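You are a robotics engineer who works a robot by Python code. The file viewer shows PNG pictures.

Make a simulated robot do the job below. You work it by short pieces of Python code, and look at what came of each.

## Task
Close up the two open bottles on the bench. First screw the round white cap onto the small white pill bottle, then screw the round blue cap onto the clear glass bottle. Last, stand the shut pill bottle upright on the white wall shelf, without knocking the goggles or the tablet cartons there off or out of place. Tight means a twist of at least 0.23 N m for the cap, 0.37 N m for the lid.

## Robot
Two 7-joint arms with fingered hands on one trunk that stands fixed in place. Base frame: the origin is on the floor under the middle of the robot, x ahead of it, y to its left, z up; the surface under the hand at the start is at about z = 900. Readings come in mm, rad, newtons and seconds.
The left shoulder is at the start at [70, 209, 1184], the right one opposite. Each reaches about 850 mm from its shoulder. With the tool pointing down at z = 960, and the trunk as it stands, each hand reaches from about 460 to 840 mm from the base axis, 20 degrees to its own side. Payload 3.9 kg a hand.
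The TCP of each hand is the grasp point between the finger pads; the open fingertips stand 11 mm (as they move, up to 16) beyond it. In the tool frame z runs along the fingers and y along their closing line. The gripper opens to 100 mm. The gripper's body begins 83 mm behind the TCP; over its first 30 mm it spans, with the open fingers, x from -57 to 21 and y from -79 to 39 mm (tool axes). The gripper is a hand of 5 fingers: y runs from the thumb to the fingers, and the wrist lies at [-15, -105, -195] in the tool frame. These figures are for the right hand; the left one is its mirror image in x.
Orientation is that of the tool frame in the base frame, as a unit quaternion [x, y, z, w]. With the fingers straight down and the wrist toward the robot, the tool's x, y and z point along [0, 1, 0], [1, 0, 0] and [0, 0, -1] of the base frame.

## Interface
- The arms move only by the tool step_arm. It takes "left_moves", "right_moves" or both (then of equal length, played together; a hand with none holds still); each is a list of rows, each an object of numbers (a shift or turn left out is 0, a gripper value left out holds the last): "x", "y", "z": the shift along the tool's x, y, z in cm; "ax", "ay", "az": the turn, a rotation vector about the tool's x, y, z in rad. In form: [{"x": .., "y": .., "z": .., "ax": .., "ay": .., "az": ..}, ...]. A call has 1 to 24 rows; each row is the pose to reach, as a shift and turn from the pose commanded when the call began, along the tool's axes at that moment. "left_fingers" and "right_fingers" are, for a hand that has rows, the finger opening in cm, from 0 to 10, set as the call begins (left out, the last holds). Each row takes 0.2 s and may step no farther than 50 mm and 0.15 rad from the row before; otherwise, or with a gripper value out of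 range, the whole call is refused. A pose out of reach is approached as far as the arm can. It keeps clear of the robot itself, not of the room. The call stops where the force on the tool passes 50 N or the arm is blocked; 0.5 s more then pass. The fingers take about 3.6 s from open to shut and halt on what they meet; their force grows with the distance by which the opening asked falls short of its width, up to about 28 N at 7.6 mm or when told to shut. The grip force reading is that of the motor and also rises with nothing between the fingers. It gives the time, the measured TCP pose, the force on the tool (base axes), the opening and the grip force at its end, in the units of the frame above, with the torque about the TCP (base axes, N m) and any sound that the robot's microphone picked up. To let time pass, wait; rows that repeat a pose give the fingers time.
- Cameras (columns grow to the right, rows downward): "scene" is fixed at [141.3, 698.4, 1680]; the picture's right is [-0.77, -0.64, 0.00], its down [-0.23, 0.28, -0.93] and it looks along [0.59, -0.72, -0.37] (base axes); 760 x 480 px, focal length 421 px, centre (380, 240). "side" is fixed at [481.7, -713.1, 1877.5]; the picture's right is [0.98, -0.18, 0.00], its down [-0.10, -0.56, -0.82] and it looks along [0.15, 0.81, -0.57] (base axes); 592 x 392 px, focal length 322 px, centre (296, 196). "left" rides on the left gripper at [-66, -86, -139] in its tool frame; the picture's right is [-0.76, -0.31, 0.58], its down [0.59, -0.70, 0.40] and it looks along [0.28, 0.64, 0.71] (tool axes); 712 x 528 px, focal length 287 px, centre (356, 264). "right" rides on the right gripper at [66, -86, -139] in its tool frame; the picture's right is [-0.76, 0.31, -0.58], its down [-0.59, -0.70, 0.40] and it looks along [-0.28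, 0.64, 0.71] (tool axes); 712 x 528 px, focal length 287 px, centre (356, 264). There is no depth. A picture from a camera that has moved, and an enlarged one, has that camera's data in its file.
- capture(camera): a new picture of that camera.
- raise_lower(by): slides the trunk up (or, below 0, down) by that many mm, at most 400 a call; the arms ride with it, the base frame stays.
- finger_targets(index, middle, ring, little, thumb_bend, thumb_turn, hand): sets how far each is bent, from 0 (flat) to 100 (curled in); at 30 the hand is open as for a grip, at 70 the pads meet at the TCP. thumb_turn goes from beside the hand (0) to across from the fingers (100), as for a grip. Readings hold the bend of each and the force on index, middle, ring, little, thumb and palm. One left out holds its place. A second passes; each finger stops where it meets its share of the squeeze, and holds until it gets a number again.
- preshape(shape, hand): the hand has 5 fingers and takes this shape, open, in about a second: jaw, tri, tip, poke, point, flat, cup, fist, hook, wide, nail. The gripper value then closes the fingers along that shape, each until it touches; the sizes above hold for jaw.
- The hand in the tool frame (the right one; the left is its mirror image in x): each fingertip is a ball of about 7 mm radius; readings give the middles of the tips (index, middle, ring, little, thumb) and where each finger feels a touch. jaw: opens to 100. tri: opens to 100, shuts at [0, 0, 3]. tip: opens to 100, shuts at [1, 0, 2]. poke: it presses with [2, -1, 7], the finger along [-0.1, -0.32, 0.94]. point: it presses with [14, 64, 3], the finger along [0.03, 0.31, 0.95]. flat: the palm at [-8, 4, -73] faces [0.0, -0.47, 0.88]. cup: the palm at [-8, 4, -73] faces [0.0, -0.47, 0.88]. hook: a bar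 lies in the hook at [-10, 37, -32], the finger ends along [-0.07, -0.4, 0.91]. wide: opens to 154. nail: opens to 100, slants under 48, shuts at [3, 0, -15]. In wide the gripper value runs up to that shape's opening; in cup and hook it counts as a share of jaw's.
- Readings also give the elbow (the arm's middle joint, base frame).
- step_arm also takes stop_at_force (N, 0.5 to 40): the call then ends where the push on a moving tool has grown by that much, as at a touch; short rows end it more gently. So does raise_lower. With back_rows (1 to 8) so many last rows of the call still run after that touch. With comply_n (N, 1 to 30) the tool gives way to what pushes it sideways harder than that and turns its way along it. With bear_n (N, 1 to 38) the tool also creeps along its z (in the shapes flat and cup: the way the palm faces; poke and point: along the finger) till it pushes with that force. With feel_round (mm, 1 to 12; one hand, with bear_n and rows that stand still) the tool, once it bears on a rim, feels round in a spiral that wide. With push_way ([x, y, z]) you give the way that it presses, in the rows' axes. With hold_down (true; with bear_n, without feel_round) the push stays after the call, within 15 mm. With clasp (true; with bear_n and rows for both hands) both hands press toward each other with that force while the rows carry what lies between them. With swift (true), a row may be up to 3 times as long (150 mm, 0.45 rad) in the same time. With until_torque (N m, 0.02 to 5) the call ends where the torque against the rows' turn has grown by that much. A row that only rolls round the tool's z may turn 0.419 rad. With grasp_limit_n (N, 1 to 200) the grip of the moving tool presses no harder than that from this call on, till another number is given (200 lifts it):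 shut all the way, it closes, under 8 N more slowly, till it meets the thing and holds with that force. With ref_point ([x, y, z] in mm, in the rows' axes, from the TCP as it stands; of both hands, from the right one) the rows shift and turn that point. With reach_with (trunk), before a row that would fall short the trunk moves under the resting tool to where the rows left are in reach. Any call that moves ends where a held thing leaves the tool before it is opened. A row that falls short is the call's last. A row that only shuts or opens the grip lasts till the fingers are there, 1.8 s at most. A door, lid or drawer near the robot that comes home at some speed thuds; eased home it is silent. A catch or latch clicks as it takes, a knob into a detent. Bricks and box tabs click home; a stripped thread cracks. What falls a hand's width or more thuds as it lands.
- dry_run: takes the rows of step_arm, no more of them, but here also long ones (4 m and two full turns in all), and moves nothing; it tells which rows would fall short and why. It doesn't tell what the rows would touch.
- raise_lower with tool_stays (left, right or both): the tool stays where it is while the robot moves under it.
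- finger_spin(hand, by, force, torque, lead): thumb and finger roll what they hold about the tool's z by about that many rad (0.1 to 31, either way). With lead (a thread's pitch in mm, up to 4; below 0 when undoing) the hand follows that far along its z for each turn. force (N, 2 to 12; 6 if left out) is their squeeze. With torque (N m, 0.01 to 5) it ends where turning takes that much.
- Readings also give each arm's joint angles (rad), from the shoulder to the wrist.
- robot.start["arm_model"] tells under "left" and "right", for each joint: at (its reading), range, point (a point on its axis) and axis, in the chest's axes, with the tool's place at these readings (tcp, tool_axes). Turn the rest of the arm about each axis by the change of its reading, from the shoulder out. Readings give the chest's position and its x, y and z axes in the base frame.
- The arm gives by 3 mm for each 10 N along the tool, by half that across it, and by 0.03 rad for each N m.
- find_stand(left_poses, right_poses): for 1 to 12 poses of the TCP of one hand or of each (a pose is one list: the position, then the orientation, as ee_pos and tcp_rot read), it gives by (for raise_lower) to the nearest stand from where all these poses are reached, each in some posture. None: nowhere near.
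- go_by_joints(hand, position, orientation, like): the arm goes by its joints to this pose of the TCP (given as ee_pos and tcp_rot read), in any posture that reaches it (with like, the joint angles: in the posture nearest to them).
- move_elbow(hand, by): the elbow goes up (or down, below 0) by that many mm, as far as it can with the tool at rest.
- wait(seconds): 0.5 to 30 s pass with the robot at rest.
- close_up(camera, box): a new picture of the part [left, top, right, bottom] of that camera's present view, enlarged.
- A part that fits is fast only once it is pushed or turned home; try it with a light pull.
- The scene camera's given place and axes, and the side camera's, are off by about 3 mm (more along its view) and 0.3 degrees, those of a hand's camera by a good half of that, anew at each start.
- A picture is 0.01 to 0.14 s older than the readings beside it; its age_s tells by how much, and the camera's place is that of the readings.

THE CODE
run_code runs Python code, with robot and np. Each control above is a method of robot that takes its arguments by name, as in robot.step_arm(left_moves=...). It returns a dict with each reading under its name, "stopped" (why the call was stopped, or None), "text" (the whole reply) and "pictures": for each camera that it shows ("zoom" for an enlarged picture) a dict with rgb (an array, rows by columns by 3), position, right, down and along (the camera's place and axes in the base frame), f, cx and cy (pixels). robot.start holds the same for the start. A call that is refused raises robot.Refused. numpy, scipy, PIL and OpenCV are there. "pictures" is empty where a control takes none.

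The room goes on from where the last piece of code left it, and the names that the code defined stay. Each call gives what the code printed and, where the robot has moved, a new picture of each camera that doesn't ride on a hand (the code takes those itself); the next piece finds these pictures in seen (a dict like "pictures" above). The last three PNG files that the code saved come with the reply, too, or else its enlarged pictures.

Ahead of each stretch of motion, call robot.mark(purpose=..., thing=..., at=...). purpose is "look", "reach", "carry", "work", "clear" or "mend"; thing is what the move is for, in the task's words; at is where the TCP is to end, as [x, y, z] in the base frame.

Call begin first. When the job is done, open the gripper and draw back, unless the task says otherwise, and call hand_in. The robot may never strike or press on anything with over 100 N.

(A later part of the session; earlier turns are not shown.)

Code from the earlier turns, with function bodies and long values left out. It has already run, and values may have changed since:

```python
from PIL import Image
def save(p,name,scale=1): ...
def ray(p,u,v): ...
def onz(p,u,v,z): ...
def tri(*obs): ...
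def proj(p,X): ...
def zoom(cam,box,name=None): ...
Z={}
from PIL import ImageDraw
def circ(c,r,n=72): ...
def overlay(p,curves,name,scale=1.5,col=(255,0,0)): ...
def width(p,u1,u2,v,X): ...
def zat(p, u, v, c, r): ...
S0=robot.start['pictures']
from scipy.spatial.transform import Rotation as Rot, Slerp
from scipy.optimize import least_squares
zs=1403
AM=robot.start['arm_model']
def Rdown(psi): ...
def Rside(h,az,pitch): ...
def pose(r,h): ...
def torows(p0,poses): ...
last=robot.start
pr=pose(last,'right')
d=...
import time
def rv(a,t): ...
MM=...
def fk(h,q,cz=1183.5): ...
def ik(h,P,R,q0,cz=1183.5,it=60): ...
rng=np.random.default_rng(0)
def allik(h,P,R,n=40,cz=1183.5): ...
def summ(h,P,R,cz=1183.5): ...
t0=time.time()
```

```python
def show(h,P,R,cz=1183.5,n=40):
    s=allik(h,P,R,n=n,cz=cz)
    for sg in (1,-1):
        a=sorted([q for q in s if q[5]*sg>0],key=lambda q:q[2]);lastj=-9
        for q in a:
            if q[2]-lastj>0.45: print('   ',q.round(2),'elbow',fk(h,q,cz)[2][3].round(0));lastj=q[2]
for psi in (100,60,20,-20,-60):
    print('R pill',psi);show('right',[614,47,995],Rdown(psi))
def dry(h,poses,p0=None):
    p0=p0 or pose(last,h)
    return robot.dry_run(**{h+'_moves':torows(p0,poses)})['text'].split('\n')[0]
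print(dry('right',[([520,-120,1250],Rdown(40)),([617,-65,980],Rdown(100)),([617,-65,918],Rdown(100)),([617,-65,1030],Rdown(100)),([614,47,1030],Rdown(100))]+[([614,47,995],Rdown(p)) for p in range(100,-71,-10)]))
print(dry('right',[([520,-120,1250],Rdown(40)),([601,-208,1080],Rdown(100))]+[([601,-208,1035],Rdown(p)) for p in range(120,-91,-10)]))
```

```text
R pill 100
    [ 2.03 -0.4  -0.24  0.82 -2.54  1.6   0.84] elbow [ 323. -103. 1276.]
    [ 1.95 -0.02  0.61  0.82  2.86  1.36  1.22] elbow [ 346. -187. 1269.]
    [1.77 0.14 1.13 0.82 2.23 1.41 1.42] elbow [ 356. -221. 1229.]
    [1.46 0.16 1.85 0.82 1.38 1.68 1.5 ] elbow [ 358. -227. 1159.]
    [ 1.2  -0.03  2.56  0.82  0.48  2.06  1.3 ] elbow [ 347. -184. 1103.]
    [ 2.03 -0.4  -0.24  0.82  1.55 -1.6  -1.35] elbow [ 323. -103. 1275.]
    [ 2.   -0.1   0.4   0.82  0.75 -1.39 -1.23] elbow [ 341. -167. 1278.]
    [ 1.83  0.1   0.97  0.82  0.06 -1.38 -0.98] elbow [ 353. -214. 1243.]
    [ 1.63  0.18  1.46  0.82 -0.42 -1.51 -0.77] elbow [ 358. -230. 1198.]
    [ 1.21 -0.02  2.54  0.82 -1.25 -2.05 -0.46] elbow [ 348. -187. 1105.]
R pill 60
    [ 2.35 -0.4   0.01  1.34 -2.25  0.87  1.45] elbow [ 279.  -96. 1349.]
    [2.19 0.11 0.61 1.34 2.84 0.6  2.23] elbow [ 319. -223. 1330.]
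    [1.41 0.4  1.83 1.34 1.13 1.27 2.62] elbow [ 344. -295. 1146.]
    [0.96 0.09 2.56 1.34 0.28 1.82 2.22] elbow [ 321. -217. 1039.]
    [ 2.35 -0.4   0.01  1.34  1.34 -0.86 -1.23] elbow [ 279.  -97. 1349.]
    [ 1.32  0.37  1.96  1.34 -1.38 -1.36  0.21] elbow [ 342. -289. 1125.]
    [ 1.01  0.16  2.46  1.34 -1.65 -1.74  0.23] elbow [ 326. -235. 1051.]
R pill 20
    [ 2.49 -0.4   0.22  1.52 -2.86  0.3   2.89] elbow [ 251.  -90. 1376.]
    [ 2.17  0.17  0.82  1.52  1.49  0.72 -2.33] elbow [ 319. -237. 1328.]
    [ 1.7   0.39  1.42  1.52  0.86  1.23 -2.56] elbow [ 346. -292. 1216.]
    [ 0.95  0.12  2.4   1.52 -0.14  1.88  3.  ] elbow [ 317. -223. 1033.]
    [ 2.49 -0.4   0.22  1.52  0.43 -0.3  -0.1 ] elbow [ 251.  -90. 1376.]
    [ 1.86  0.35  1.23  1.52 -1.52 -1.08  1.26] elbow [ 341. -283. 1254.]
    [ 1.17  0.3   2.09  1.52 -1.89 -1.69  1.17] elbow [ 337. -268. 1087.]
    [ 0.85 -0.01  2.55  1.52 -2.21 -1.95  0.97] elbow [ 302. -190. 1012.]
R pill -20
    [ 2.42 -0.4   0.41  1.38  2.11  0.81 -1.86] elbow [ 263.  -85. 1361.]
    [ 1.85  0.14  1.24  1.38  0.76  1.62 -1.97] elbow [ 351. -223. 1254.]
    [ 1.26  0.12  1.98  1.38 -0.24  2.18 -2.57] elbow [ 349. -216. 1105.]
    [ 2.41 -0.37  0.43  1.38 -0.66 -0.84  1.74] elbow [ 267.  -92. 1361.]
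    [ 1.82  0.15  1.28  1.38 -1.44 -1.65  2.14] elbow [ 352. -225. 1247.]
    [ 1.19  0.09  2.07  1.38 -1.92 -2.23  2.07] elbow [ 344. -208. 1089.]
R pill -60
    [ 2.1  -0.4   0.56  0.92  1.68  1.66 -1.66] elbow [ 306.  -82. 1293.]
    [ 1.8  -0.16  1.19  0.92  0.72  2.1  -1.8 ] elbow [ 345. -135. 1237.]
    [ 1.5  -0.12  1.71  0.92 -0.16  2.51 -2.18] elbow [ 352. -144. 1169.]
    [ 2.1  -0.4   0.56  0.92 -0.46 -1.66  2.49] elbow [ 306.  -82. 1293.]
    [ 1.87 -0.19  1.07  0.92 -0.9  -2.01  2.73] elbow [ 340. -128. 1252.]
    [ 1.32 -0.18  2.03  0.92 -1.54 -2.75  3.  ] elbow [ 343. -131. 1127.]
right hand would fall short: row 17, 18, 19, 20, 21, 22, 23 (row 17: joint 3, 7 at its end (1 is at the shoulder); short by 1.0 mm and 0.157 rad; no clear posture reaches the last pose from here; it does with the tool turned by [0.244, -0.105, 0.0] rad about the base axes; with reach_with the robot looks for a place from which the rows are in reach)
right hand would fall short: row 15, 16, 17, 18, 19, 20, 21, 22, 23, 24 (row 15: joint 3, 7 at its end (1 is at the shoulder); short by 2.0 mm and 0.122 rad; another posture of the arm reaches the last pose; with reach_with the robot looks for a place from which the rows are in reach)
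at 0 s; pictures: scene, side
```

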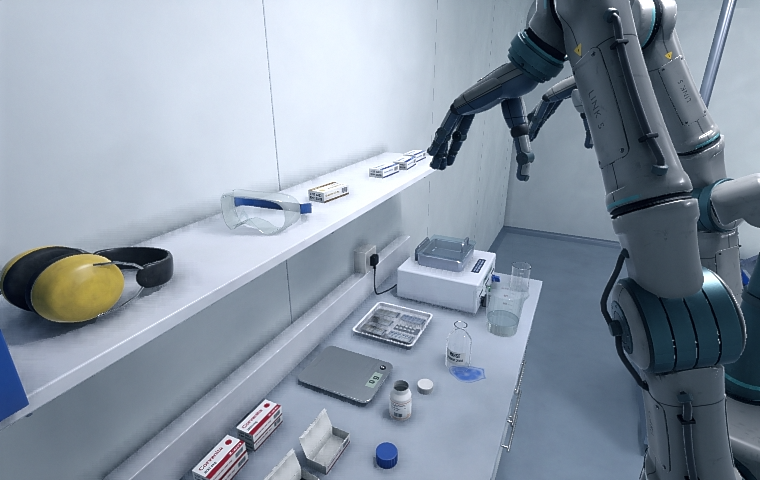

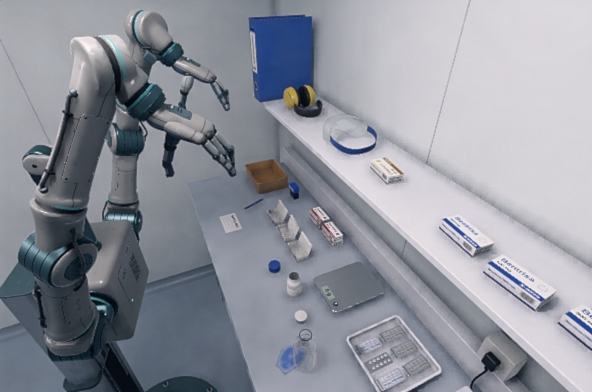

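```python
import cv2
def ortho(p,z,xr,yr,s=1.0):
    xs=np.arange(xr[1],xr[0],-1/s);ys=np.arange(yr[1],yr[0],-1/s)
    X,Y=np.meshgrid(xs,ys,indexing='ij')
    uv=proj(p,np.c_[X.ravel(),Y.ravel(),np.full(X.size,z)]).astype(np.float32)
    im=cv2.remap(np.asarray(p['rgb']).astype(np.uint8),uv[:,0].reshape(X.shape)-0.5,uv[:,1].reshape(X.shape)-0.5,cv2.INTER_CUBIC)
    im=Image.fromarray(im);d=ImageDraw.Draw(im)
    for x in range(int(np.ceil(xr[0]/100))*100,xr[1],100): d.line([(0,(xr[1]-x)*s),(im.width,(xr[1]-x)*s)],fill=(255,80,80));d.text((2,(xr[1]-x)*s),str(x),fill=(255,0,0))
    for y in range(int(np.ceil(yr[0]/100))*100,yr[1],100): d.line([((yr[1]-y)*s,0),((yr[1]-y)*s,im.height)],fill=(255,80,80));d.text(((yr[1]-y)*s+2,2),str(y),fill=(255,0,0))
    return im
zz=zoom('side',[240,40,520,290])
a=ortho(zz,1403,(600,1100),(-400,750));b=ortho(S0['scene'],1403,(600,1100),(-400,750));c=ortho(S0['left'],1403,(600,1100),(-400,750))
W=Image.new('RGB',(a.width,a.height*3));W.paste(a,(0,0));W.paste(b,(0,a.height));W.paste(c,(0,2*a.height));W.save('m1.png')
ortho(S0['right'],906,(250,950),(-600,500)).save('m2.png')
```

```text
at 0 s; pictures: m1.png, m2.png
```

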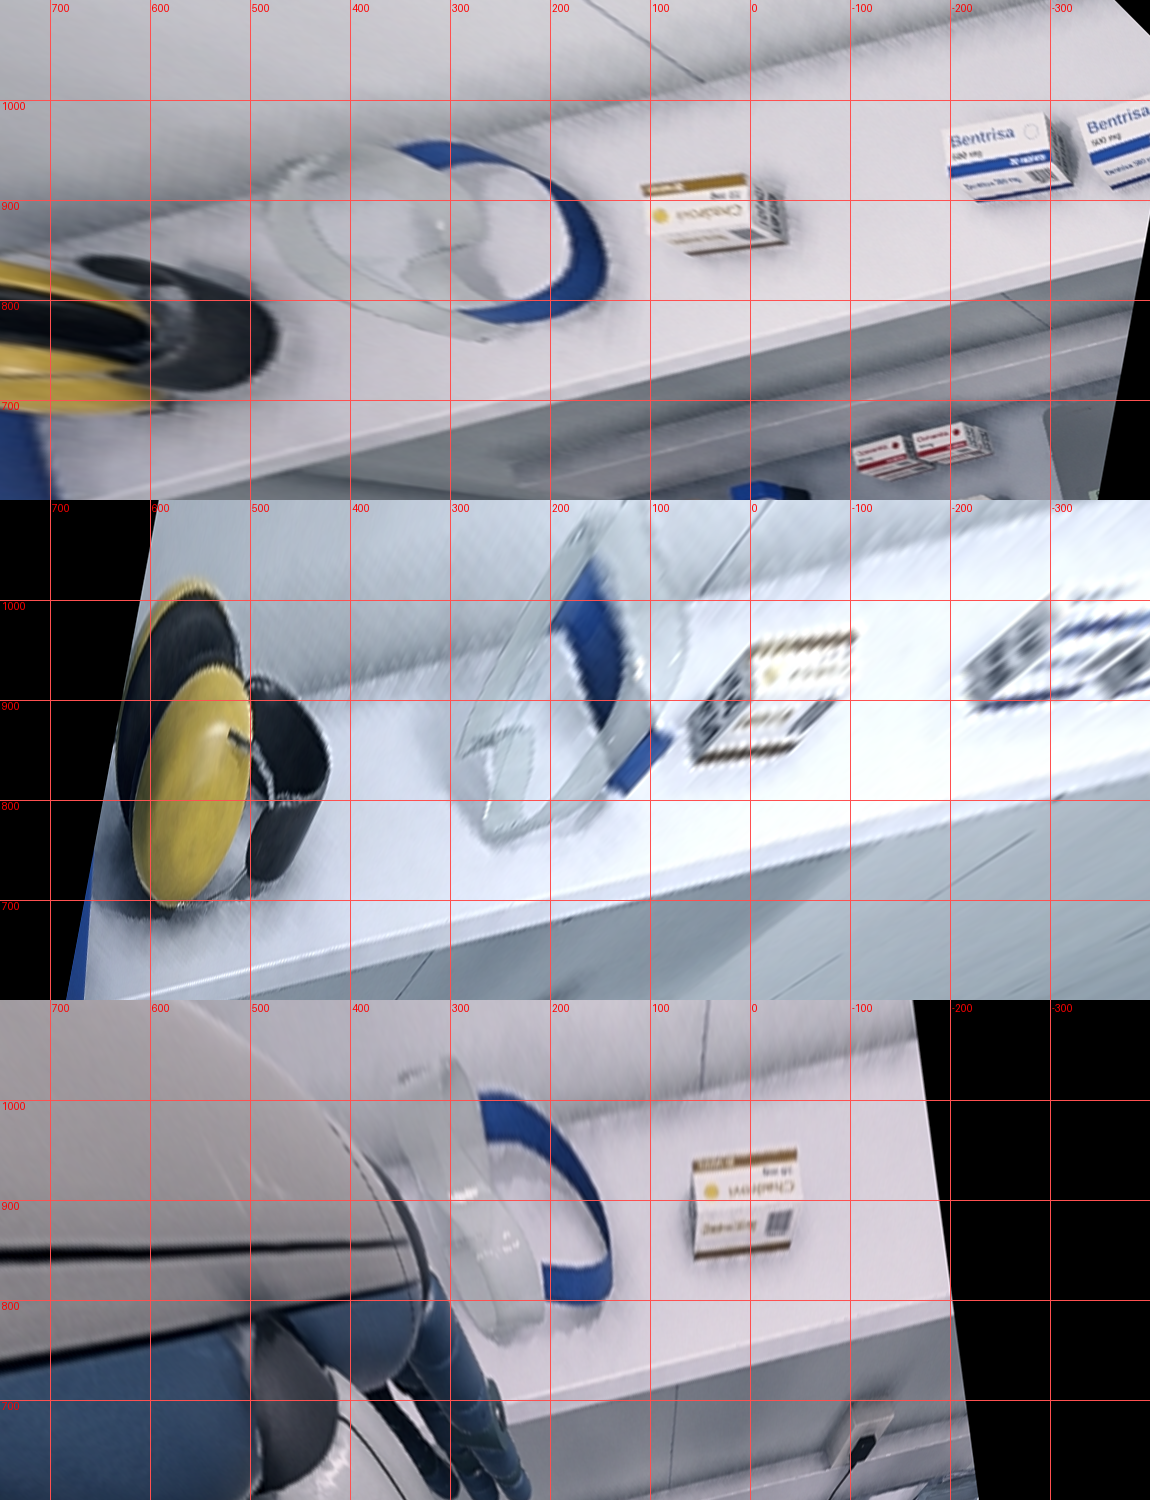

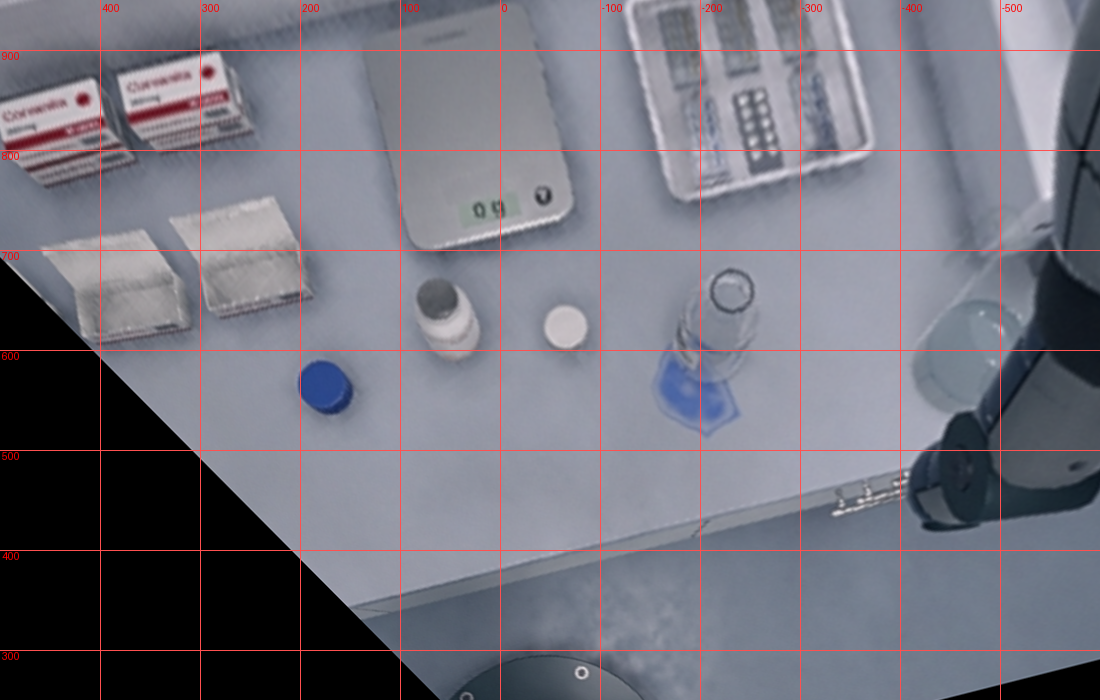

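```python
nS=np.array([0.9705,0.241])
def depth(P): return (np.asarray(P)[...,:2]-np.array([746,51]))@nS
print('R pre');show('right',[560,-75,1060],Rdown(5))
print('R cap');show('right',[617,-65,918],Rdown(5))
print('R blue');show('right',[557,171,925],Rdown(40))
print('L pill');show('left',[614,47,950],Rside('left',-38,20))
print('L glass');show('left',[601,-208,960],Rside('left',-55,20))
print('L mid');show('left',[560,300,1250],Rside('left',-20,20))
print('L shelf');show('left',[745,370,1450],Rside('left',-15,20))
qs=np.array(last['right_joint angles'])
for tgt in ([560,-75,1060],[500,-100,1100]):
    qt,e=ik('right',tgt,Rdown(5),[1.7,0.7,1.2,1.8,-1.5,-1.3,1.4]);print(qt,e)
    for s in np.linspace(0,1,11):
        p,r,pts,_=fk('right',qs+(qt-qs)*s);print(round(s,1),p.round(0),'depth',depth(p).round(0),'z',r[:,2].round(2),'wrist',pts[5].round(0))
print(dry('left',[([440,140,1300],Rside('left',-38,20)),([540,105,985],Rside('left',-38,20)),([614,47,950],Rside('left',-38,20)),([530,80,985],Rside('left',-45,20)),([530,-110,985],Rside('left',-55,20)),([601,-208,960],Rside('left',-55,20)),([530,80,985],Rside('left',-45,20)),([560,300,1250],Rside('left',-20,20)),([580,340,1480],Rside('left',-15,20)),([745,370,1470],Rside('left',-15,20))]))
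```

```text
R pre
    [-0.72  2.57 -2.32  1.92  1.27  1.01 -2.19] elbow [ 253. -347. 1360.]
    [ 2.88 -0.4   0.1   1.92 -2.5   0.36  2.66] elbow [ 168.  -94. 1431.]
    [ 2.14  0.73  1.14  1.92  0.99  1.29 -2.32] elbow [ 273. -380. 1299.]
    [ 1.66  0.78  1.67  1.92  0.63  1.66 -2.56] elbow [ 293. -391. 1207.]
    [ 0.95  0.44  2.49  1.92 -0.25  2.31  3.  ] elbow [ 302. -316. 1047.]
    [ 2.88 -0.4   0.1   1.92  0.83 -0.37 -0.31] elbow [ 168.  -94. 1431.]
    [ 2.49  0.51  0.73  1.92 -1.3  -0.92  1.46] elbow [ 245. -333. 1378.]
    [ 0.9   0.38  2.56  1.92 -1.73 -2.38  1.54] elbow [ 300. -300. 1032.]
R cap
    [ 2.37 -0.4   0.03  1.67 -1.88  0.1   2.16] elbow [ 276.  -95. 1353.]
    [ 2.04  0.42  0.78  1.67  1.01  0.81 -1.95] elbow [ 322. -307. 1287.]
    [ 1.61  0.63  1.33  1.67  0.65  1.2  -2.29] elbow [ 319. -356. 1187.]
    [ 1.1   0.6   1.95  1.67  0.25  1.54 -2.67] elbow [ 301. -350. 1079.]
    [ 2.37 -0.4   0.03  1.67  1.32 -0.1  -0.93] elbow [ 276.  -95. 1353.]
    [ 1.29  0.65  1.72  1.67 -1.93 -1.42  1.43] elbow [ 309. -359. 1120.]
    [ 0.89  0.5   2.23  1.67 -2.1  -1.68  1.27] elbow [ 286. -326. 1031.]
R blue
    [ 2.26 -0.4   0.49  1.4   2.74  0.2  -3.  ] elbow [ 287.  -83. 1329.]
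    [ 1.64  0.11  1.31  1.4   0.97  0.96 -2.6 ] elbow [ 359. -212. 1196.]
    [ 0.89 -0.04  2.2   1.4   0.05  1.59  2.99] elbow [ 305. -175. 1018.]
    [ 2.26 -0.4   0.49  1.4  -0.3  -0.2   0.24] elbow [ 287.  -83. 1329.]
    [ 1.27  0.13  1.75  1.4  -1.88 -1.3   0.97] elbow [ 348. -216. 1102.]
    [ 0.86 -0.06  2.24  1.4  -2.19 -1.61  0.77] elbow [ 299. -168. 1011.]
L pill
    [ 2.24 -0.4   0.17  1.96  0.1   1.24  1.01] elbow [ 295.   91. 1324.]
    [ 1.93  0.35  0.63  1.96 -0.3   1.51  0.18] elbow [ 337.  293. 1258.]
    [ 1.32  0.73  1.3   1.96 -0.59  1.5  -0.39] elbow [ 295.  379. 1119.]
    [ 0.83  0.73  1.83  1.96 -0.71  1.41 -0.69] elbow [ 247.  380. 1031.]
    [ 2.24 -0.39  0.18  1.96 -2.35 -1.25 -1.45] elbow [ 296.   95. 1324.]
L glass
    [ 2.02 -0.4   0.61  1.51  0.18  1.15  0.44] elbow [ 314.   81. 1273.]
    [ 1.51  0.03  1.15  1.51 -0.3   1.35 -0.25] elbow [ 357.  190. 1153.]
    [ 1.06  0.11  1.61  1.51 -0.59  1.32 -0.67] elbow [ 323.  212. 1043.]
    [ 0.3  -0.26  2.41  1.51 -0.92  0.91 -1.34] elbow [172. 115. 929.]
    [ 2.02 -0.4   0.61  1.51 -2.34 -1.15 -2.07] elbow [ 314.   81. 1273.]
    [ 1.27  0.1   1.39  1.51 -2.84 -1.35 -2.86] elbow [ 345.  208. 1094.]
    [ 0.5  -0.08  2.2   1.51  2.86 -1.07  2.58] elbow [222. 160. 942.]
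L mid
    [-0.2   1.71 -2.57  2.32  0.3   1.47 -0.93] elbow [ 105.  492. 1234.]
    [-1.13  1.65 -1.61  2.32  0.23  1.55 -1.04] elbow [ 117.  494. 1205.]
    [ 2.95  1.43  0.57  2.32  0.3   1.47 -0.93] elbow [ 105.  492. 1234.]
    [ 1.02  1.43  2.55  2.32  0.16  1.63 -1.16] elbow [ 130.  492. 1175.]
    [ 1.86  1.49  1.69  2.32 -2.   -1.56  3.  ] elbow [ 119.  494. 1202.]
    [ 1.04  1.44  2.53  2.32 -2.01 -1.62  2.96] elbow [ 130.  492. 1177.]
L shelf
    [ 1.79 -0.21 -2.34  1.02 -1.28  1.33 -2.44] elbow [ 345.  169. 1266.]
    [ 2.42 -0.31 -1.1   1.02 -2.14  0.71 -2.34] elbow [ 268.  147. 1386.]
    [ 2.62 -0.13 -0.61  1.02 -2.83  0.51 -1.96] elbow [ 234.  189. 1422.]
    [ 2.73  0.14 -0.14  1.02  2.44  0.53 -1.4 ] elbow [ 212.  252. 1433.]
    [ 2.23  0.74  1.47  1.02  0.64  1.27 -1.43] elbow [ 256.  381. 1323.]
    [ 1.93  0.7   2.03  1.02  0.25  1.45 -1.63] elbow [ 288.  374. 1280.]
    [ 1.73  0.56  2.49  1.02 -0.1   1.57 -1.84] elbow [ 316.  348. 1248.]
    [ 1.85 -0.26 -2.21  1.02  2.48 -1.27  1.39] elbow [ 339.  158. 1278.]
    [ 2.1  -0.36 -1.7   1.02  2.01 -1.01  1.21] elbow [ 310.  135. 1329.]
    [ 2.51 -0.24 -0.89  1.02  1.07 -0.61  1.23] elbow [ 253.  161. 1403.]
    [ 2.68 -0.03 -0.41  1.02  0.14 -0.48  1.67] elbow [ 222.  213. 1430.]
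    [ 2.72  0.35  0.21  1.02 -0.97 -0.69  2.29] elbow [ 208.  301. 1421.]
    [ 1.97  0.71  1.95  1.02 -2.01 -1.43  2.36] elbow [ 283.  376. 1286.]
[ 1.98   0.768  1.32   1.924 -1.461 -1.421  1.56 ] 0.0028664279239644973
0.0 [ 403. -156. 1563.] depth -383.0 z [ 0. -0. -1.] wrist [ 297. -171. 1757.]
0.1 [ 490. -257. 1559.] depth -323.0 z [ 0.11 -0.54 -0.84] wrist [ 363. -165. 1716.]
0.2 [ 556. -316. 1598.] depth -273.0 z [ 0.18 -0.91 -0.37] wrist [ 417. -157. 1667.]
0.3 [ 612. -306. 1650.] depth -216.0 z [ 0.25 -0.94  0.25] wrist [ 460. -149. 1613.]
0.4 [ 656. -227. 1675.] depth -154.0 z [ 0.34 -0.57  0.75] wrist [ 490. -140. 1555.]
0.5 [ 677. -108. 1641.] depth -105.0 z [0.36 0.04 0.93] wrist [ 509. -131. 1497.]
0.6 [ 668.    6. 1541.] depth -87.0 z [0.27 0.64 0.72] wrist [ 517. -122. 1441.]
0.7 [ 633.   72. 1397.] depth -104.0 z [0.09 0.97 0.21] wrist [ 514. -114. 1387.]
0.8 [ 593.   72. 1244.] depth -144.0 z [-0.07  0.92 -0.38] wrist [ 502. -108. 1338.]
0.9 [ 565.   14. 1123.] depth -185.0 z [-0.12  0.54 -0.83] wrist [ 483. -102. 1293.]
1.0 [ 560.  -75. 1060.] depth -211.0 z [ 0.  0. -1.] wrist [ 457.  -99. 1255.]
[ 2.125  0.933  1.335  2.138 -1.317 -1.538  1.612] 0.07683742696561244
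0.0 [ 403. -156. 1563.] depth -383.0 z [ 0. -0. -1.] wrist [ 297. -171. 1757.]
0.1 [ 487. -258. 1561.] depth -326.0 z [ 0.13 -0.54 -0.84] wrist [ 357. -168. 1718.]
0.2 [ 551. -318. 1602.] depth -278.0 z [ 0.21 -0.9  -0.37] wrist [ 406. -164. 1671.]
0.3 [ 602. -307. 1656.] depth -226.0 z [ 0.3  -0.92  0.24] wrist [ 442. -159. 1619.]
0.4 [ 638. -228. 1684.] depth -172.0 z [ 0.38 -0.56  0.74] wrist [ 466. -152. 1566.]
0.5 [ 645. -111. 1654.] depth -137.0 z [0.37 0.05 0.93] wrist [ 478. -145. 1512.]
0.6 [ 621.   -0. 1560.] depth -133.0 z [0.24 0.64 0.73] wrist [ 479. -139. 1461.]
0.7 [ 576.   62. 1421.] depth -163.0 z [0.03 0.97 0.23] wrist [ 470. -133. 1413.]
0.8 [ 529.   57. 1273.] depth -209.0 z [-0.14  0.92 -0.36] wrist [ 453. -128. 1369.]
0.9 [ 502.   -7. 1157.] depth -250.0 z [-0.15  0.54 -0.83] wrist [ 428. -125. 1329.]
1.0 [ 500. -100. 1100.] depth -275.0 z [ 0. -0. -1.] wrist [ 396. -124. 1295.]
left hand would fall short: row 1, 2, 3, 4, 5, 6, 7, 8, 9, 10 (row 1: joint 6, 7 at its end (1 is at the shoulder); short by 186.0 mm and 1.03 rad; another posture of the arm reaches the last pose; with reach_with the robot looks for a place from which the rows are in reach)
at 0 s; pictures: scene, side
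```

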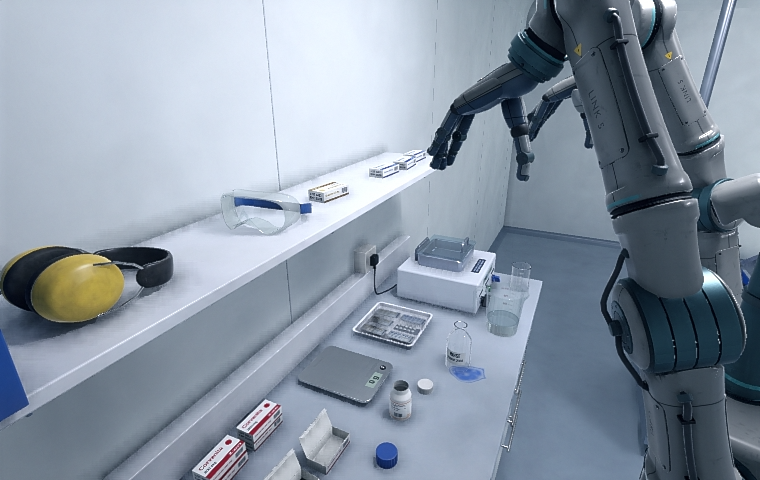

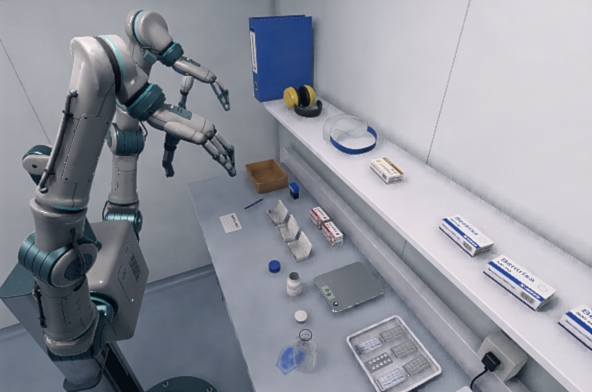

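```python
def segd(p,a,b):
    a=np.array(a,float);b=np.array(b,float);t=np.clip((p-a)@(b-a)/((b-a)@(b-a)),0,1);return np.linalg.norm(p-a-t*(b-a))
def jsim(h,qs,qt,verbose=True):
    a=fk(h,qs)[0];b=fk(h,qt)[0];m=0
    for s in np.linspace(0,1,11):
        p,r,pts,_=fk(h,qs+(qt-qs)*s);m=max(m,segd(p,a,b))
        if verbose: print(round(s,1),p.round(0),'depth',depth(p).round(0),'z',r[:,2].round(2),'wrist',pts[5].round(0),'elbow',pts[3].round(0),round(segd(p,a,b)))
    return m
ql=np.array(last['left_joint angles'])
qt,e=ik('left',[540,110,1010],Rside('left',-38,20),[1.2,0.9,1.5,2.2,-0.5,1.5,-0.5]);print(qt,e);jsim('left',ql,qt)
print(dry('right',[([520,-120,1250],Rdown(40)),([601,-208,1080],Rdown(100))]+[([601,-208,1035],Rdown(p)) for p in range(110,200,10)]))
print(dry('right',[([580,-80,1050],Rdown(25)),([617,-65,918],Rdown(20)),([617,-65,918],Rdown(10)),([617,-65,918],Rdown(0))]))
for psi in (130,100,60,20,-20,-60,-90):
    print('R glass',psi);show('right',[601,-208,1035],Rdown(psi),n=25)
```

```text
[ 1.234  1.115  1.467  2.378 -0.605  1.527 -0.565] 0.00013062012716238614
0.0 [ 398.  170. 1562.] depth -309.0 z [ 0.  0. -1.] wrist [ 293.  185. 1757.] elbow [ 145.  251. 1460.] 0
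0.1 [ 473.  227. 1487.] depth -223.0 z [-0.11  0.39 -0.91] wrist [ 395.  182. 1690.] elbow [ 188.  275. 1439.] 85
0.2 [ 533.  277. 1416.] depth -153.0 z [-0.11  0.72 -0.68] wrist [ 473.  177. 1605.] elbow [ 225.  299. 1411.] 156
0.3 [ 583.  313. 1352.] depth -95.0 z [ 0.04  0.92 -0.38] wrist [ 524.  170. 1511.] elbow [ 255.  322. 1376.] 211
0.4 [ 627.  330. 1290.] depth -48.0 z [ 0.3   0.95 -0.11] wrist [ 549.  164. 1415.] elbow [ 275.  345. 1336.] 247
0.5 [ 661.  325. 1230.] depth -16.0 z [0.6  0.8  0.06] wrist [ 550.  157. 1323.] elbow [ 286.  367. 1294.] 260
0.6 [ 679.  300. 1170.] depth -5.0 z [0.85 0.51 0.11] wrist [ 530.  152. 1241.] elbow [ 288.  387. 1252.] 248
0.7 [ 676.  259. 1113.] depth -18.0 z [0.98 0.17 0.05] wrist [ 493.  147. 1173.] elbow [ 280.  406. 1213.] 211
0.8 [ 649.  209. 1064.] depth -56.0 z [ 0.98 -0.16 -0.06] wrist [ 444.  144. 1120.] elbow [ 264.  424. 1178.] 153
0.9 [ 602.  157. 1029.] depth -114.0 z [ 0.88 -0.42 -0.2 ] wrist [ 388.  143. 1083.] elbow [ 241.  440. 1150.] 80
1.0 [ 540.  110. 1010.] depth -186.0 z [ 0.74 -0.58 -0.34] wrist [ 327.  143. 1063.] elbow [ 214.  454. 1130.] 0
right hand would fall short: row 8, 9, 10, 11 (row 8: joint 6 at its end (1 is at the shoulder); short by 3.0 mm and 0.192 rad; no clear posture reaches the last pose from here; it does with the tool turned by [0.052, -0.262, 0.0] rad about the base axes; with reach_with the robot looks for a place from which the rows are in reach)
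right hand would fall short: row 4 (row 4: joint 3, 7 at its end (1 is at the shoulder); short by 1.0 mm and 0.175 rad; another posture of the arm reaches the last pose; with reach_with the robot looks for a place from which the rows are in reach)
R glass 130
    [ 1.95  0.04 -0.24  0.58  2.86  2.4  -0.18] elbow [ 347. -228. 1264.]
    [1.8  0.39 1.06 0.58 1.7  2.37 0.18] elbow [ 342. -295. 1232.]
    [1.6  0.43 1.73 0.58 0.96 2.62 0.11] elbow [ 344. -301. 1196.]
    [ 1.94  0.   -0.37  0.58  1.69 -2.44 -1.5 ] elbow [ 349. -220. 1262.]
    [ 1.91  0.29  0.55  0.58  0.73 -2.3  -1.36] elbow [ 343. -276. 1254.]
    [ 1.81  0.39  1.03  0.58  0.37 -2.37 -1.19] elbow [ 342. -294. 1234.]
    [ 1.64  0.43  1.59  0.58  0.04 -2.55 -0.95] elbow [ 344. -302. 1203.]
R glass 100
    [ 1.84 -0.34 -1.21  1.02 -2.45  2.51 -0.15] elbow [ 343. -137. 1249.]
    [ 2.17 -0.02 -0.37  1.02 -2.85  1.89  0.35] elbow [ 323. -214. 1324.]
    [2.19 0.36 0.26 1.02 2.85 1.66 0.74] elbow [ 308. -303. 1319.]
    [1.5  0.71 1.87 1.02 1.36 2.02 1.09] elbow [ 307. -375. 1175.]
    [ 1.79 -0.36 -1.32  1.02  2.86 -2.62 -1.2 ] elbow [ 345. -134. 1236.]
    [ 2.09 -0.17 -0.66  1.02  1.88 -2.07 -1.55] elbow [ 331. -179. 1305.]
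    [ 2.19  0.36  0.26  1.02  0.7  -1.66 -1.4 ] elbow [ 308. -303. 1319.]
R glass 60
    [-0.88  2.31 -2.44  1.48  2.3   1.    1.97] elbow [ 246. -408. 1299.]
    [ 2.26 -0.35 -0.69  1.48 -2.15  1.59  0.74] elbow [ 298. -128. 1343.]
    [2.44 0.59 0.32 1.48 2.85 0.91 1.68] elbow [ 250. -360. 1352.]
    [1.48 0.99 1.82 1.48 1.45 1.42 2.13] elbow [ 253. -433. 1174.]
    [ 2.29 -0.31 -0.64  1.48  1.86 -1.54 -1.47] elbow [ 295. -137. 1351.]
    [ 2.47  0.1  -0.17  1.48  1.12 -1.1  -1.43] elbow [ 270. -243. 1390.]
    [ 2.38  0.69  0.46  1.48 -0.03 -0.93 -0.83] elbow [ 248. -382. 1332.]
    [ 1.16  0.89  2.28  1.48 -1.03 -1.65 -0.08] elbow [ 261. -418. 1122.]
R glass 20
    [-0.72  2.29 -2.53  1.77  1.63  0.74 -2.96] elbow [ 221. -414. 1320.]
    [ 2.62 -0.13 -0.23  1.77 -2.16  0.61  1.65] elbow [ 238. -177. 1418.]
    [ 2.06  1.04  1.11  1.77  1.27  1.03 -3.  ] elbow [ 225. -444. 1250.]
    [1.06 0.95 2.34 1.77 0.67 1.59 2.97] elbow [ 242. -430. 1111.]
    [ 2.66  0.17 -0.02  1.77  0.57 -0.38 -0.8 ] elbow [ 228. -257. 1421.]
    [ 1.89  1.07  1.31  1.77 -1.36 -1.12  0.72] elbow [ 227. -448. 1228.]
    [ 1.41  1.06  1.89  1.77 -1.45 -1.37  0.76] elbow [ 234. -447. 1167.]
    [ 0.99  0.9   2.44  1.77 -1.55 -1.66  0.78] elbow [ 244. -423. 1096.]
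R glass -20
    [ 2.69 -0.08  0.01  1.83  2.43  0.36 -2.27] elbow [ 223. -185. 1428.]
    [ 2.48  0.61  0.55  1.83  1.23  1.04 -1.99] elbow [ 240. -362. 1361.]
    [ 1.68  0.95  1.57  1.83  0.52  1.71 -2.41] elbow [ 260. -426. 1204.]
    [ 1.25  0.88  2.08  1.83  0.19  1.97 -2.67] elbow [ 267. -415. 1134.]
    [ 2.65 -0.4  -0.2   1.83  0.65 -0.35  0.08] elbow [ 221. -102. 1406.]
    [ 2.6   0.39  0.34  1.83 -1.22 -0.78  1.62] elbow [ 233. -310. 1401.]
    [ 2.06  0.9   1.12  1.83 -1.5  -1.47  1.77] elbow [ 253. -417. 1266.]
    [ 1.64  0.95  1.62  1.83 -1.58 -1.74  1.78] elbow [ 261. -426. 1197.]
    [ 1.21  0.87  2.13  1.83 -1.67 -2.    1.76] elbow [ 268. -412. 1126.]
R glass -60
    [ 2.56 -0.08  0.16  1.62  2.01  1.04 -1.65] elbow [ 253. -181. 1407.]
    [ 2.27  0.49  0.77  1.62  1.06  1.68 -1.67] elbow [ 286. -325. 1338.]
    [ 1.68  0.71  1.56  1.62  0.17  2.34 -2.15] elbow [ 307. -373. 1209.]
    [ 2.57 -0.38 -0.08  1.62 -0.13 -0.86  1.7 ] elbow [ 240. -103. 1393.]
    [ 2.44  0.26  0.47  1.62 -0.9  -1.38  2.33] elbow [ 271. -270. 1383.]
R glass -90
    [ 2.4  -0.19  0.09  1.33  2.12  1.48 -1.56] elbow [ 283. -152. 1372.]
    [ 2.22  0.26  0.66  1.33  1.28  1.92 -1.5 ] elbow [ 309. -265. 1337.]
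    [ 2.39 -0.4  -0.15  1.33  0.13 -1.39  2.23] elbow [ 273. -100. 1359.]
    [ 2.21  0.28  0.7   1.33 -0.64 -1.95  2.91] elbow [ 311. -270. 1333.]
    [ 1.86  0.5   1.27  1.33 -0.77 -2.51 -3.  ] elbow [ 328. -321. 1251.]
at 0 s; pictures: scene, side
```

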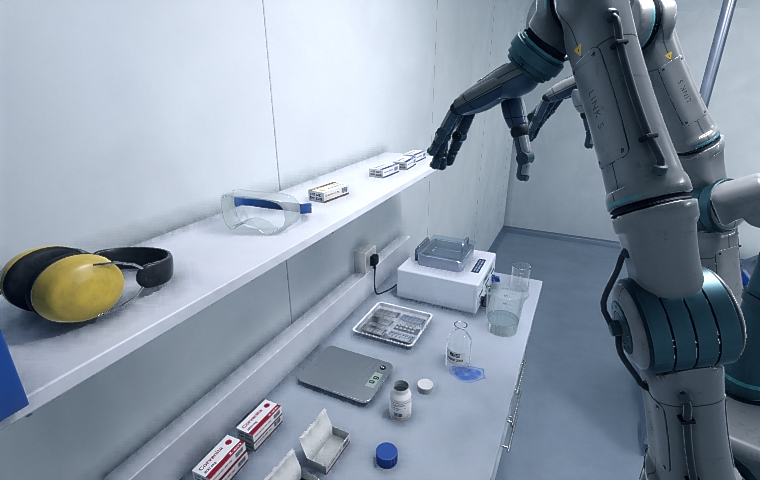

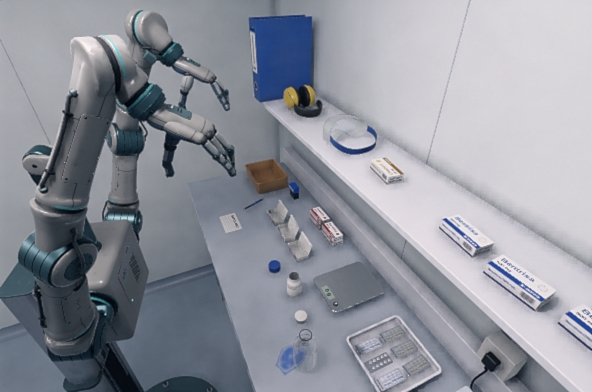

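```python
def rep(r,hs=('left','right'),full=False):
    global last
    last=r
    print('t',r['t'],'stopped:',r['stopped'],'chest',r.get('chest position'))
    for h in hs:
        P,R=pose(r,h)
        print(h,P,'z',R[:,2].round(3),'psi',round(np.degrees(np.arctan2(R[1,1],R[0,1])),1),'F',r[h+'_ft_force'],'T',r[h+'_wrist_torque'],'gap',r[h+'_finger_gap'],'grip',r[h+'_grip_force'])
        print('   q',r[h+'_joint angles'],'elbow',r[h+'_elbow'],'ff',r[h+'_finger forces'])
        if full: print('   tips',r[h+'_fingertips'],'bend',r[h+'_bend'])
    known=set(robot.start.keys())
    for k in r:
        if k not in known: print('  *',k,':',r[k])
robot.mark(purpose='reach',thing='round white cap',at=[617,-65,918])
rep(robot.preshape(shape='tri',hand='right'),('right',),True)
tgt=[540,-85,1130]
qt,e=ik('right',tgt,Rdown(10),[2.3,0.6,0.9,2.0,-1.2,-1.2,1.3]);print(qt,e,jsim('right',np.array(last['right_joint angles']),qt,False))
try:
    r=robot.go_by_joints(hand='right',position=tgt,orientation=Rot.from_matrix(Rdown(10)).as_quat().tolist(),like=qt.tolist())
    rep(r,full=True)
except robot.Refused as ex: print('REFUSED',ex)
```

```text
t 0.9 stopped: None chest [0.2, 1.4, 1183.0]
right [ 403.5 -156.1 1562.9] z [ 0.001 -0.001 -1.   ] psi 0.0 F [-0.2, -0.9, -0.1] T [-0.02, -0.01, -0.05] gap 99.8 grip 0.0
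   q [2.929, 0.178, 0.963, 0.538, 1.267, 2.564, 2.393] elbow [147.3, -237.6, 1461.6] ff [0.0, 0.0, 0.0, 0.1, 0.0, 0.0]
   tips [[9.6, 55.2, -0.1], [-9.5, 56.9, 3.4], [-23.8, -15.1, -35.0], [-35.5, -14.1, -42.1], [0.1, -58.2, 2.6]] bend [31.0, 30.0, 91.0, 92.0, 29.0, 98.0]
[ 2.462  0.725  0.979  1.935 -1.157 -1.195  1.309] 0.0015551723030704009 270.0453449536693
t 7.4 stopped: None chest [0.2, 1.4, 1182.8]
left [ 396.9  169.3 1562.7] z [ 0.  0. -1.] psi 0.0 F [0.1, 0.2, -0.3] T [-0.02, -0.01, 0.01] gap 99.6 grip 0.1
   q [2.927, 0.232, 1.044, 0.578, 1.155, 2.604, 2.368] elbow [146.1, 251.0, 1459.5] ff [0.1, 0.0, 0.1, 0.0, 0.1, 0.1]
   tips [[-5.7, 55.1, 0.1], [10.8, 57.3, 3.8], [28.7, 58.4, -0.3], [43.2, 54.4, -20.4], [0.2, -57.4, 3.2]] bend [30.0, 30.0, 30.0, 30.0, 30.0, 98.0]
right [ 540.   -84.8 1129.2] z [ 0.003  0.    -1.   ] psi 10.0 F [-0.4, 0.1, -0.6] T [0.01, -0.02, -0.01] gap 99.8 grip 0.1
   q [2.524, 0.691, 0.906, 1.937, -1.133, -1.133, 1.285] elbow [223.8, -375.3, 1366.7] ff [0.1, 0.0, 0.0, 0.0, 0.0, 0.0]
   tips [[9.6, 55.2, -0.1], [-9.5, 56.9, 3.4], [-24.3, -16.8, -40.9], [-34.2, -16.4, -49.1], [0.1, -58.2, 2.6]] bend [31.0, 30.0, 94.0, 96.0, 29.0, 98.0]
at 7 s; pictures: scene, side
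```

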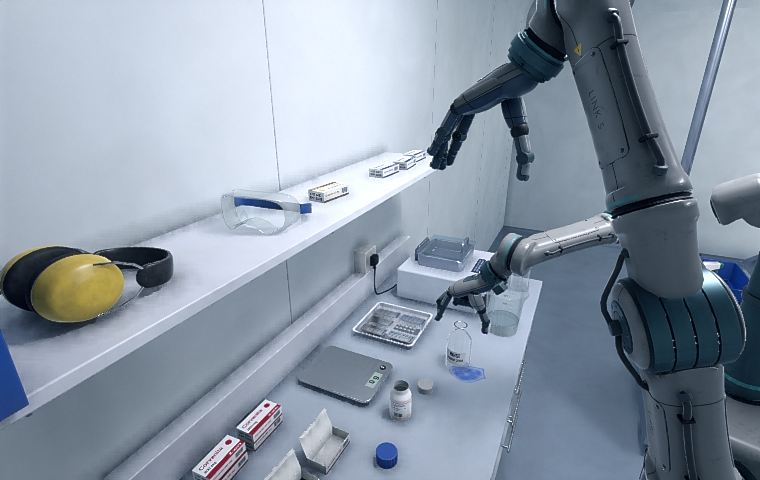

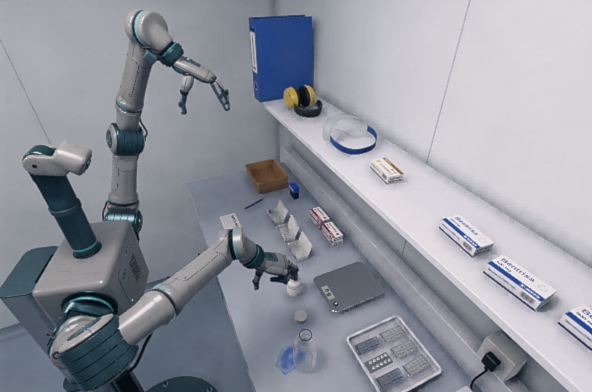

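```python
print(dry('right',[([617,-65,980],Rdown(15)),([617,-65,918],Rdown(15)),([617,-65,1030],Rdown(40)),([614,47,1030],Rdown(100))]+[([614,47,990],Rdown(p)) for p in range(100,-71,-10)]))
print(dry('right',[([601,-208,1080],Rdown(70))]+[([601,-208,1035],Rdown(p)) for p in range(135,-91,-15)]))
Z['rb']=robot.capture(camera='right')['pictures']['right'];save(Z['rb'],'rb.png')
def zoomat(cam,X,half,name=None,p=None):
    p=p or robot.capture(camera=cam)['pictures'][cam];u,v=proj(p,X);H,Wd=p['rgb'].shape[:2]
    hv=half*H/Wd;u=np.clip(u,half,Wd-half);v=np.clip(v,hv,H-hv)
    return zoom(cam,[u-half,v-hv,u+half,v+hv],name)
Z['rb1']=zoomat('right',[617,-65,918],60,'rb1.png')
Z['rb2']=zoomat('right',[614,47,965],90,'rb2.png')
```

```text
every row is in reach
every row is in reach
at 7 s; pictures: scene, side, rb.png, rb1.png, rb2.png
```

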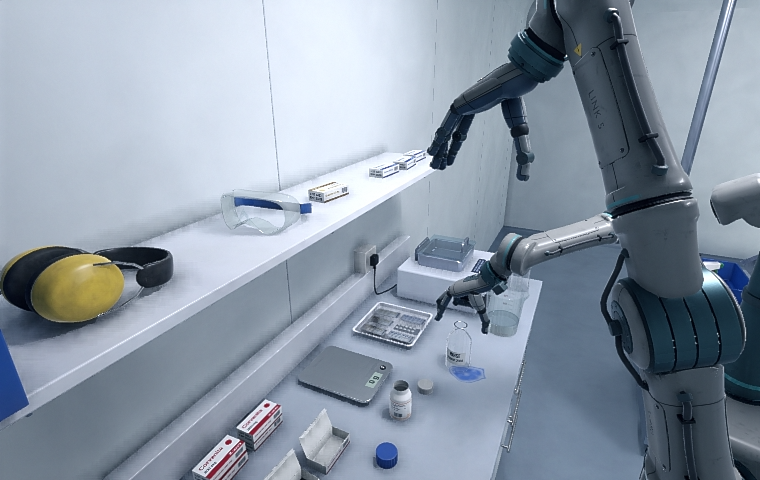

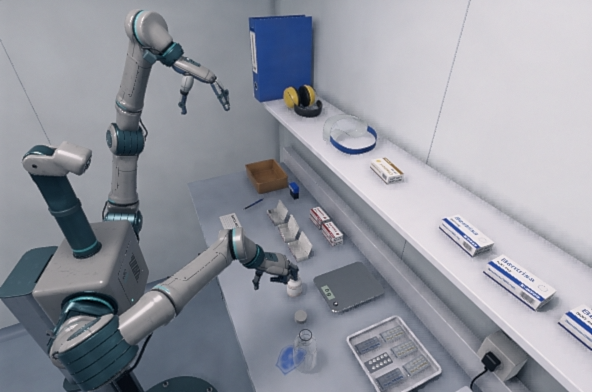

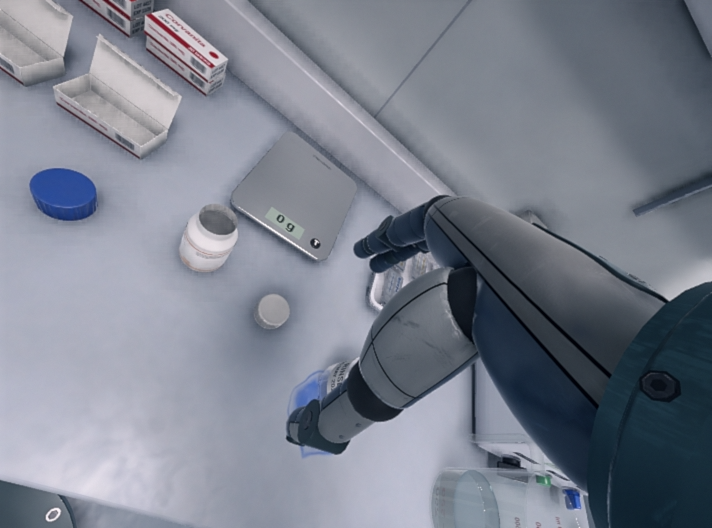

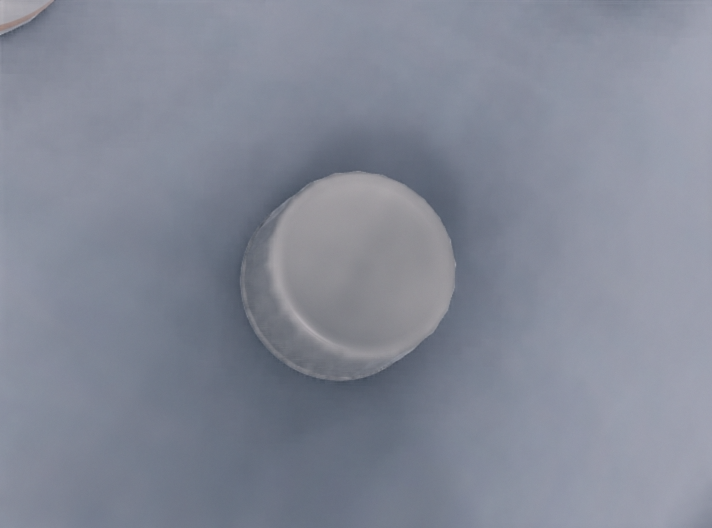

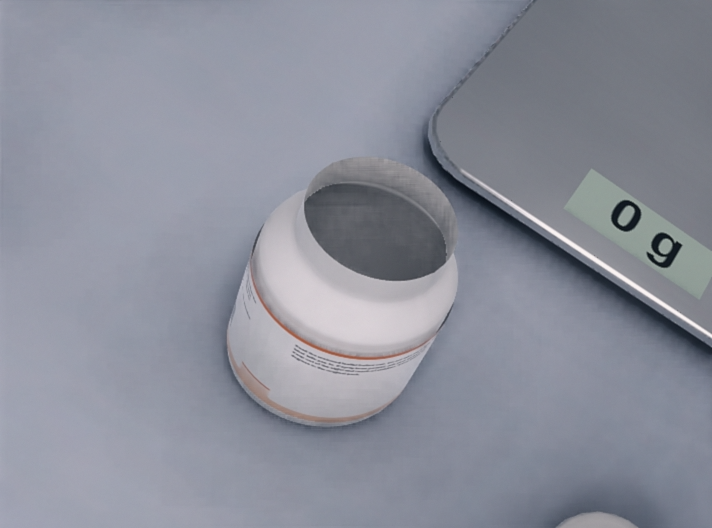

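```python
Z['rb3']=zoomat('right',[557,171,925],60,'rb3.png')
Z['sf']=zoomat('scene',[540,-85,1150],63,'sf.png')
Z['df']=zoomat('side',[540,-85,1150],49,'df.png')
P,R=pose(last,'right');tips=P+np.array(last['right_fingertips'])@R.T
def ball(p,c,r):
    d=c-p['position'];d/=np.linalg.norm(d);a=np.cross(d,[0,0,1.]);a/=np.linalg.norm(a);b=np.cross(d,a);t=np.linspace(0,2*np.pi,37)[:,None]
    return c+r*(a*np.cos(t)+b*np.sin(t))
overlay(Z['sf'],[ball(Z['sf'],c,7) for c in tips],'sf.png')
overlay(Z['df'],[ball(Z['df'],c,7) for c in tips],'df.png')
```

```text
at 7 s; pictures: rb3.png, sf.png, df.png
```

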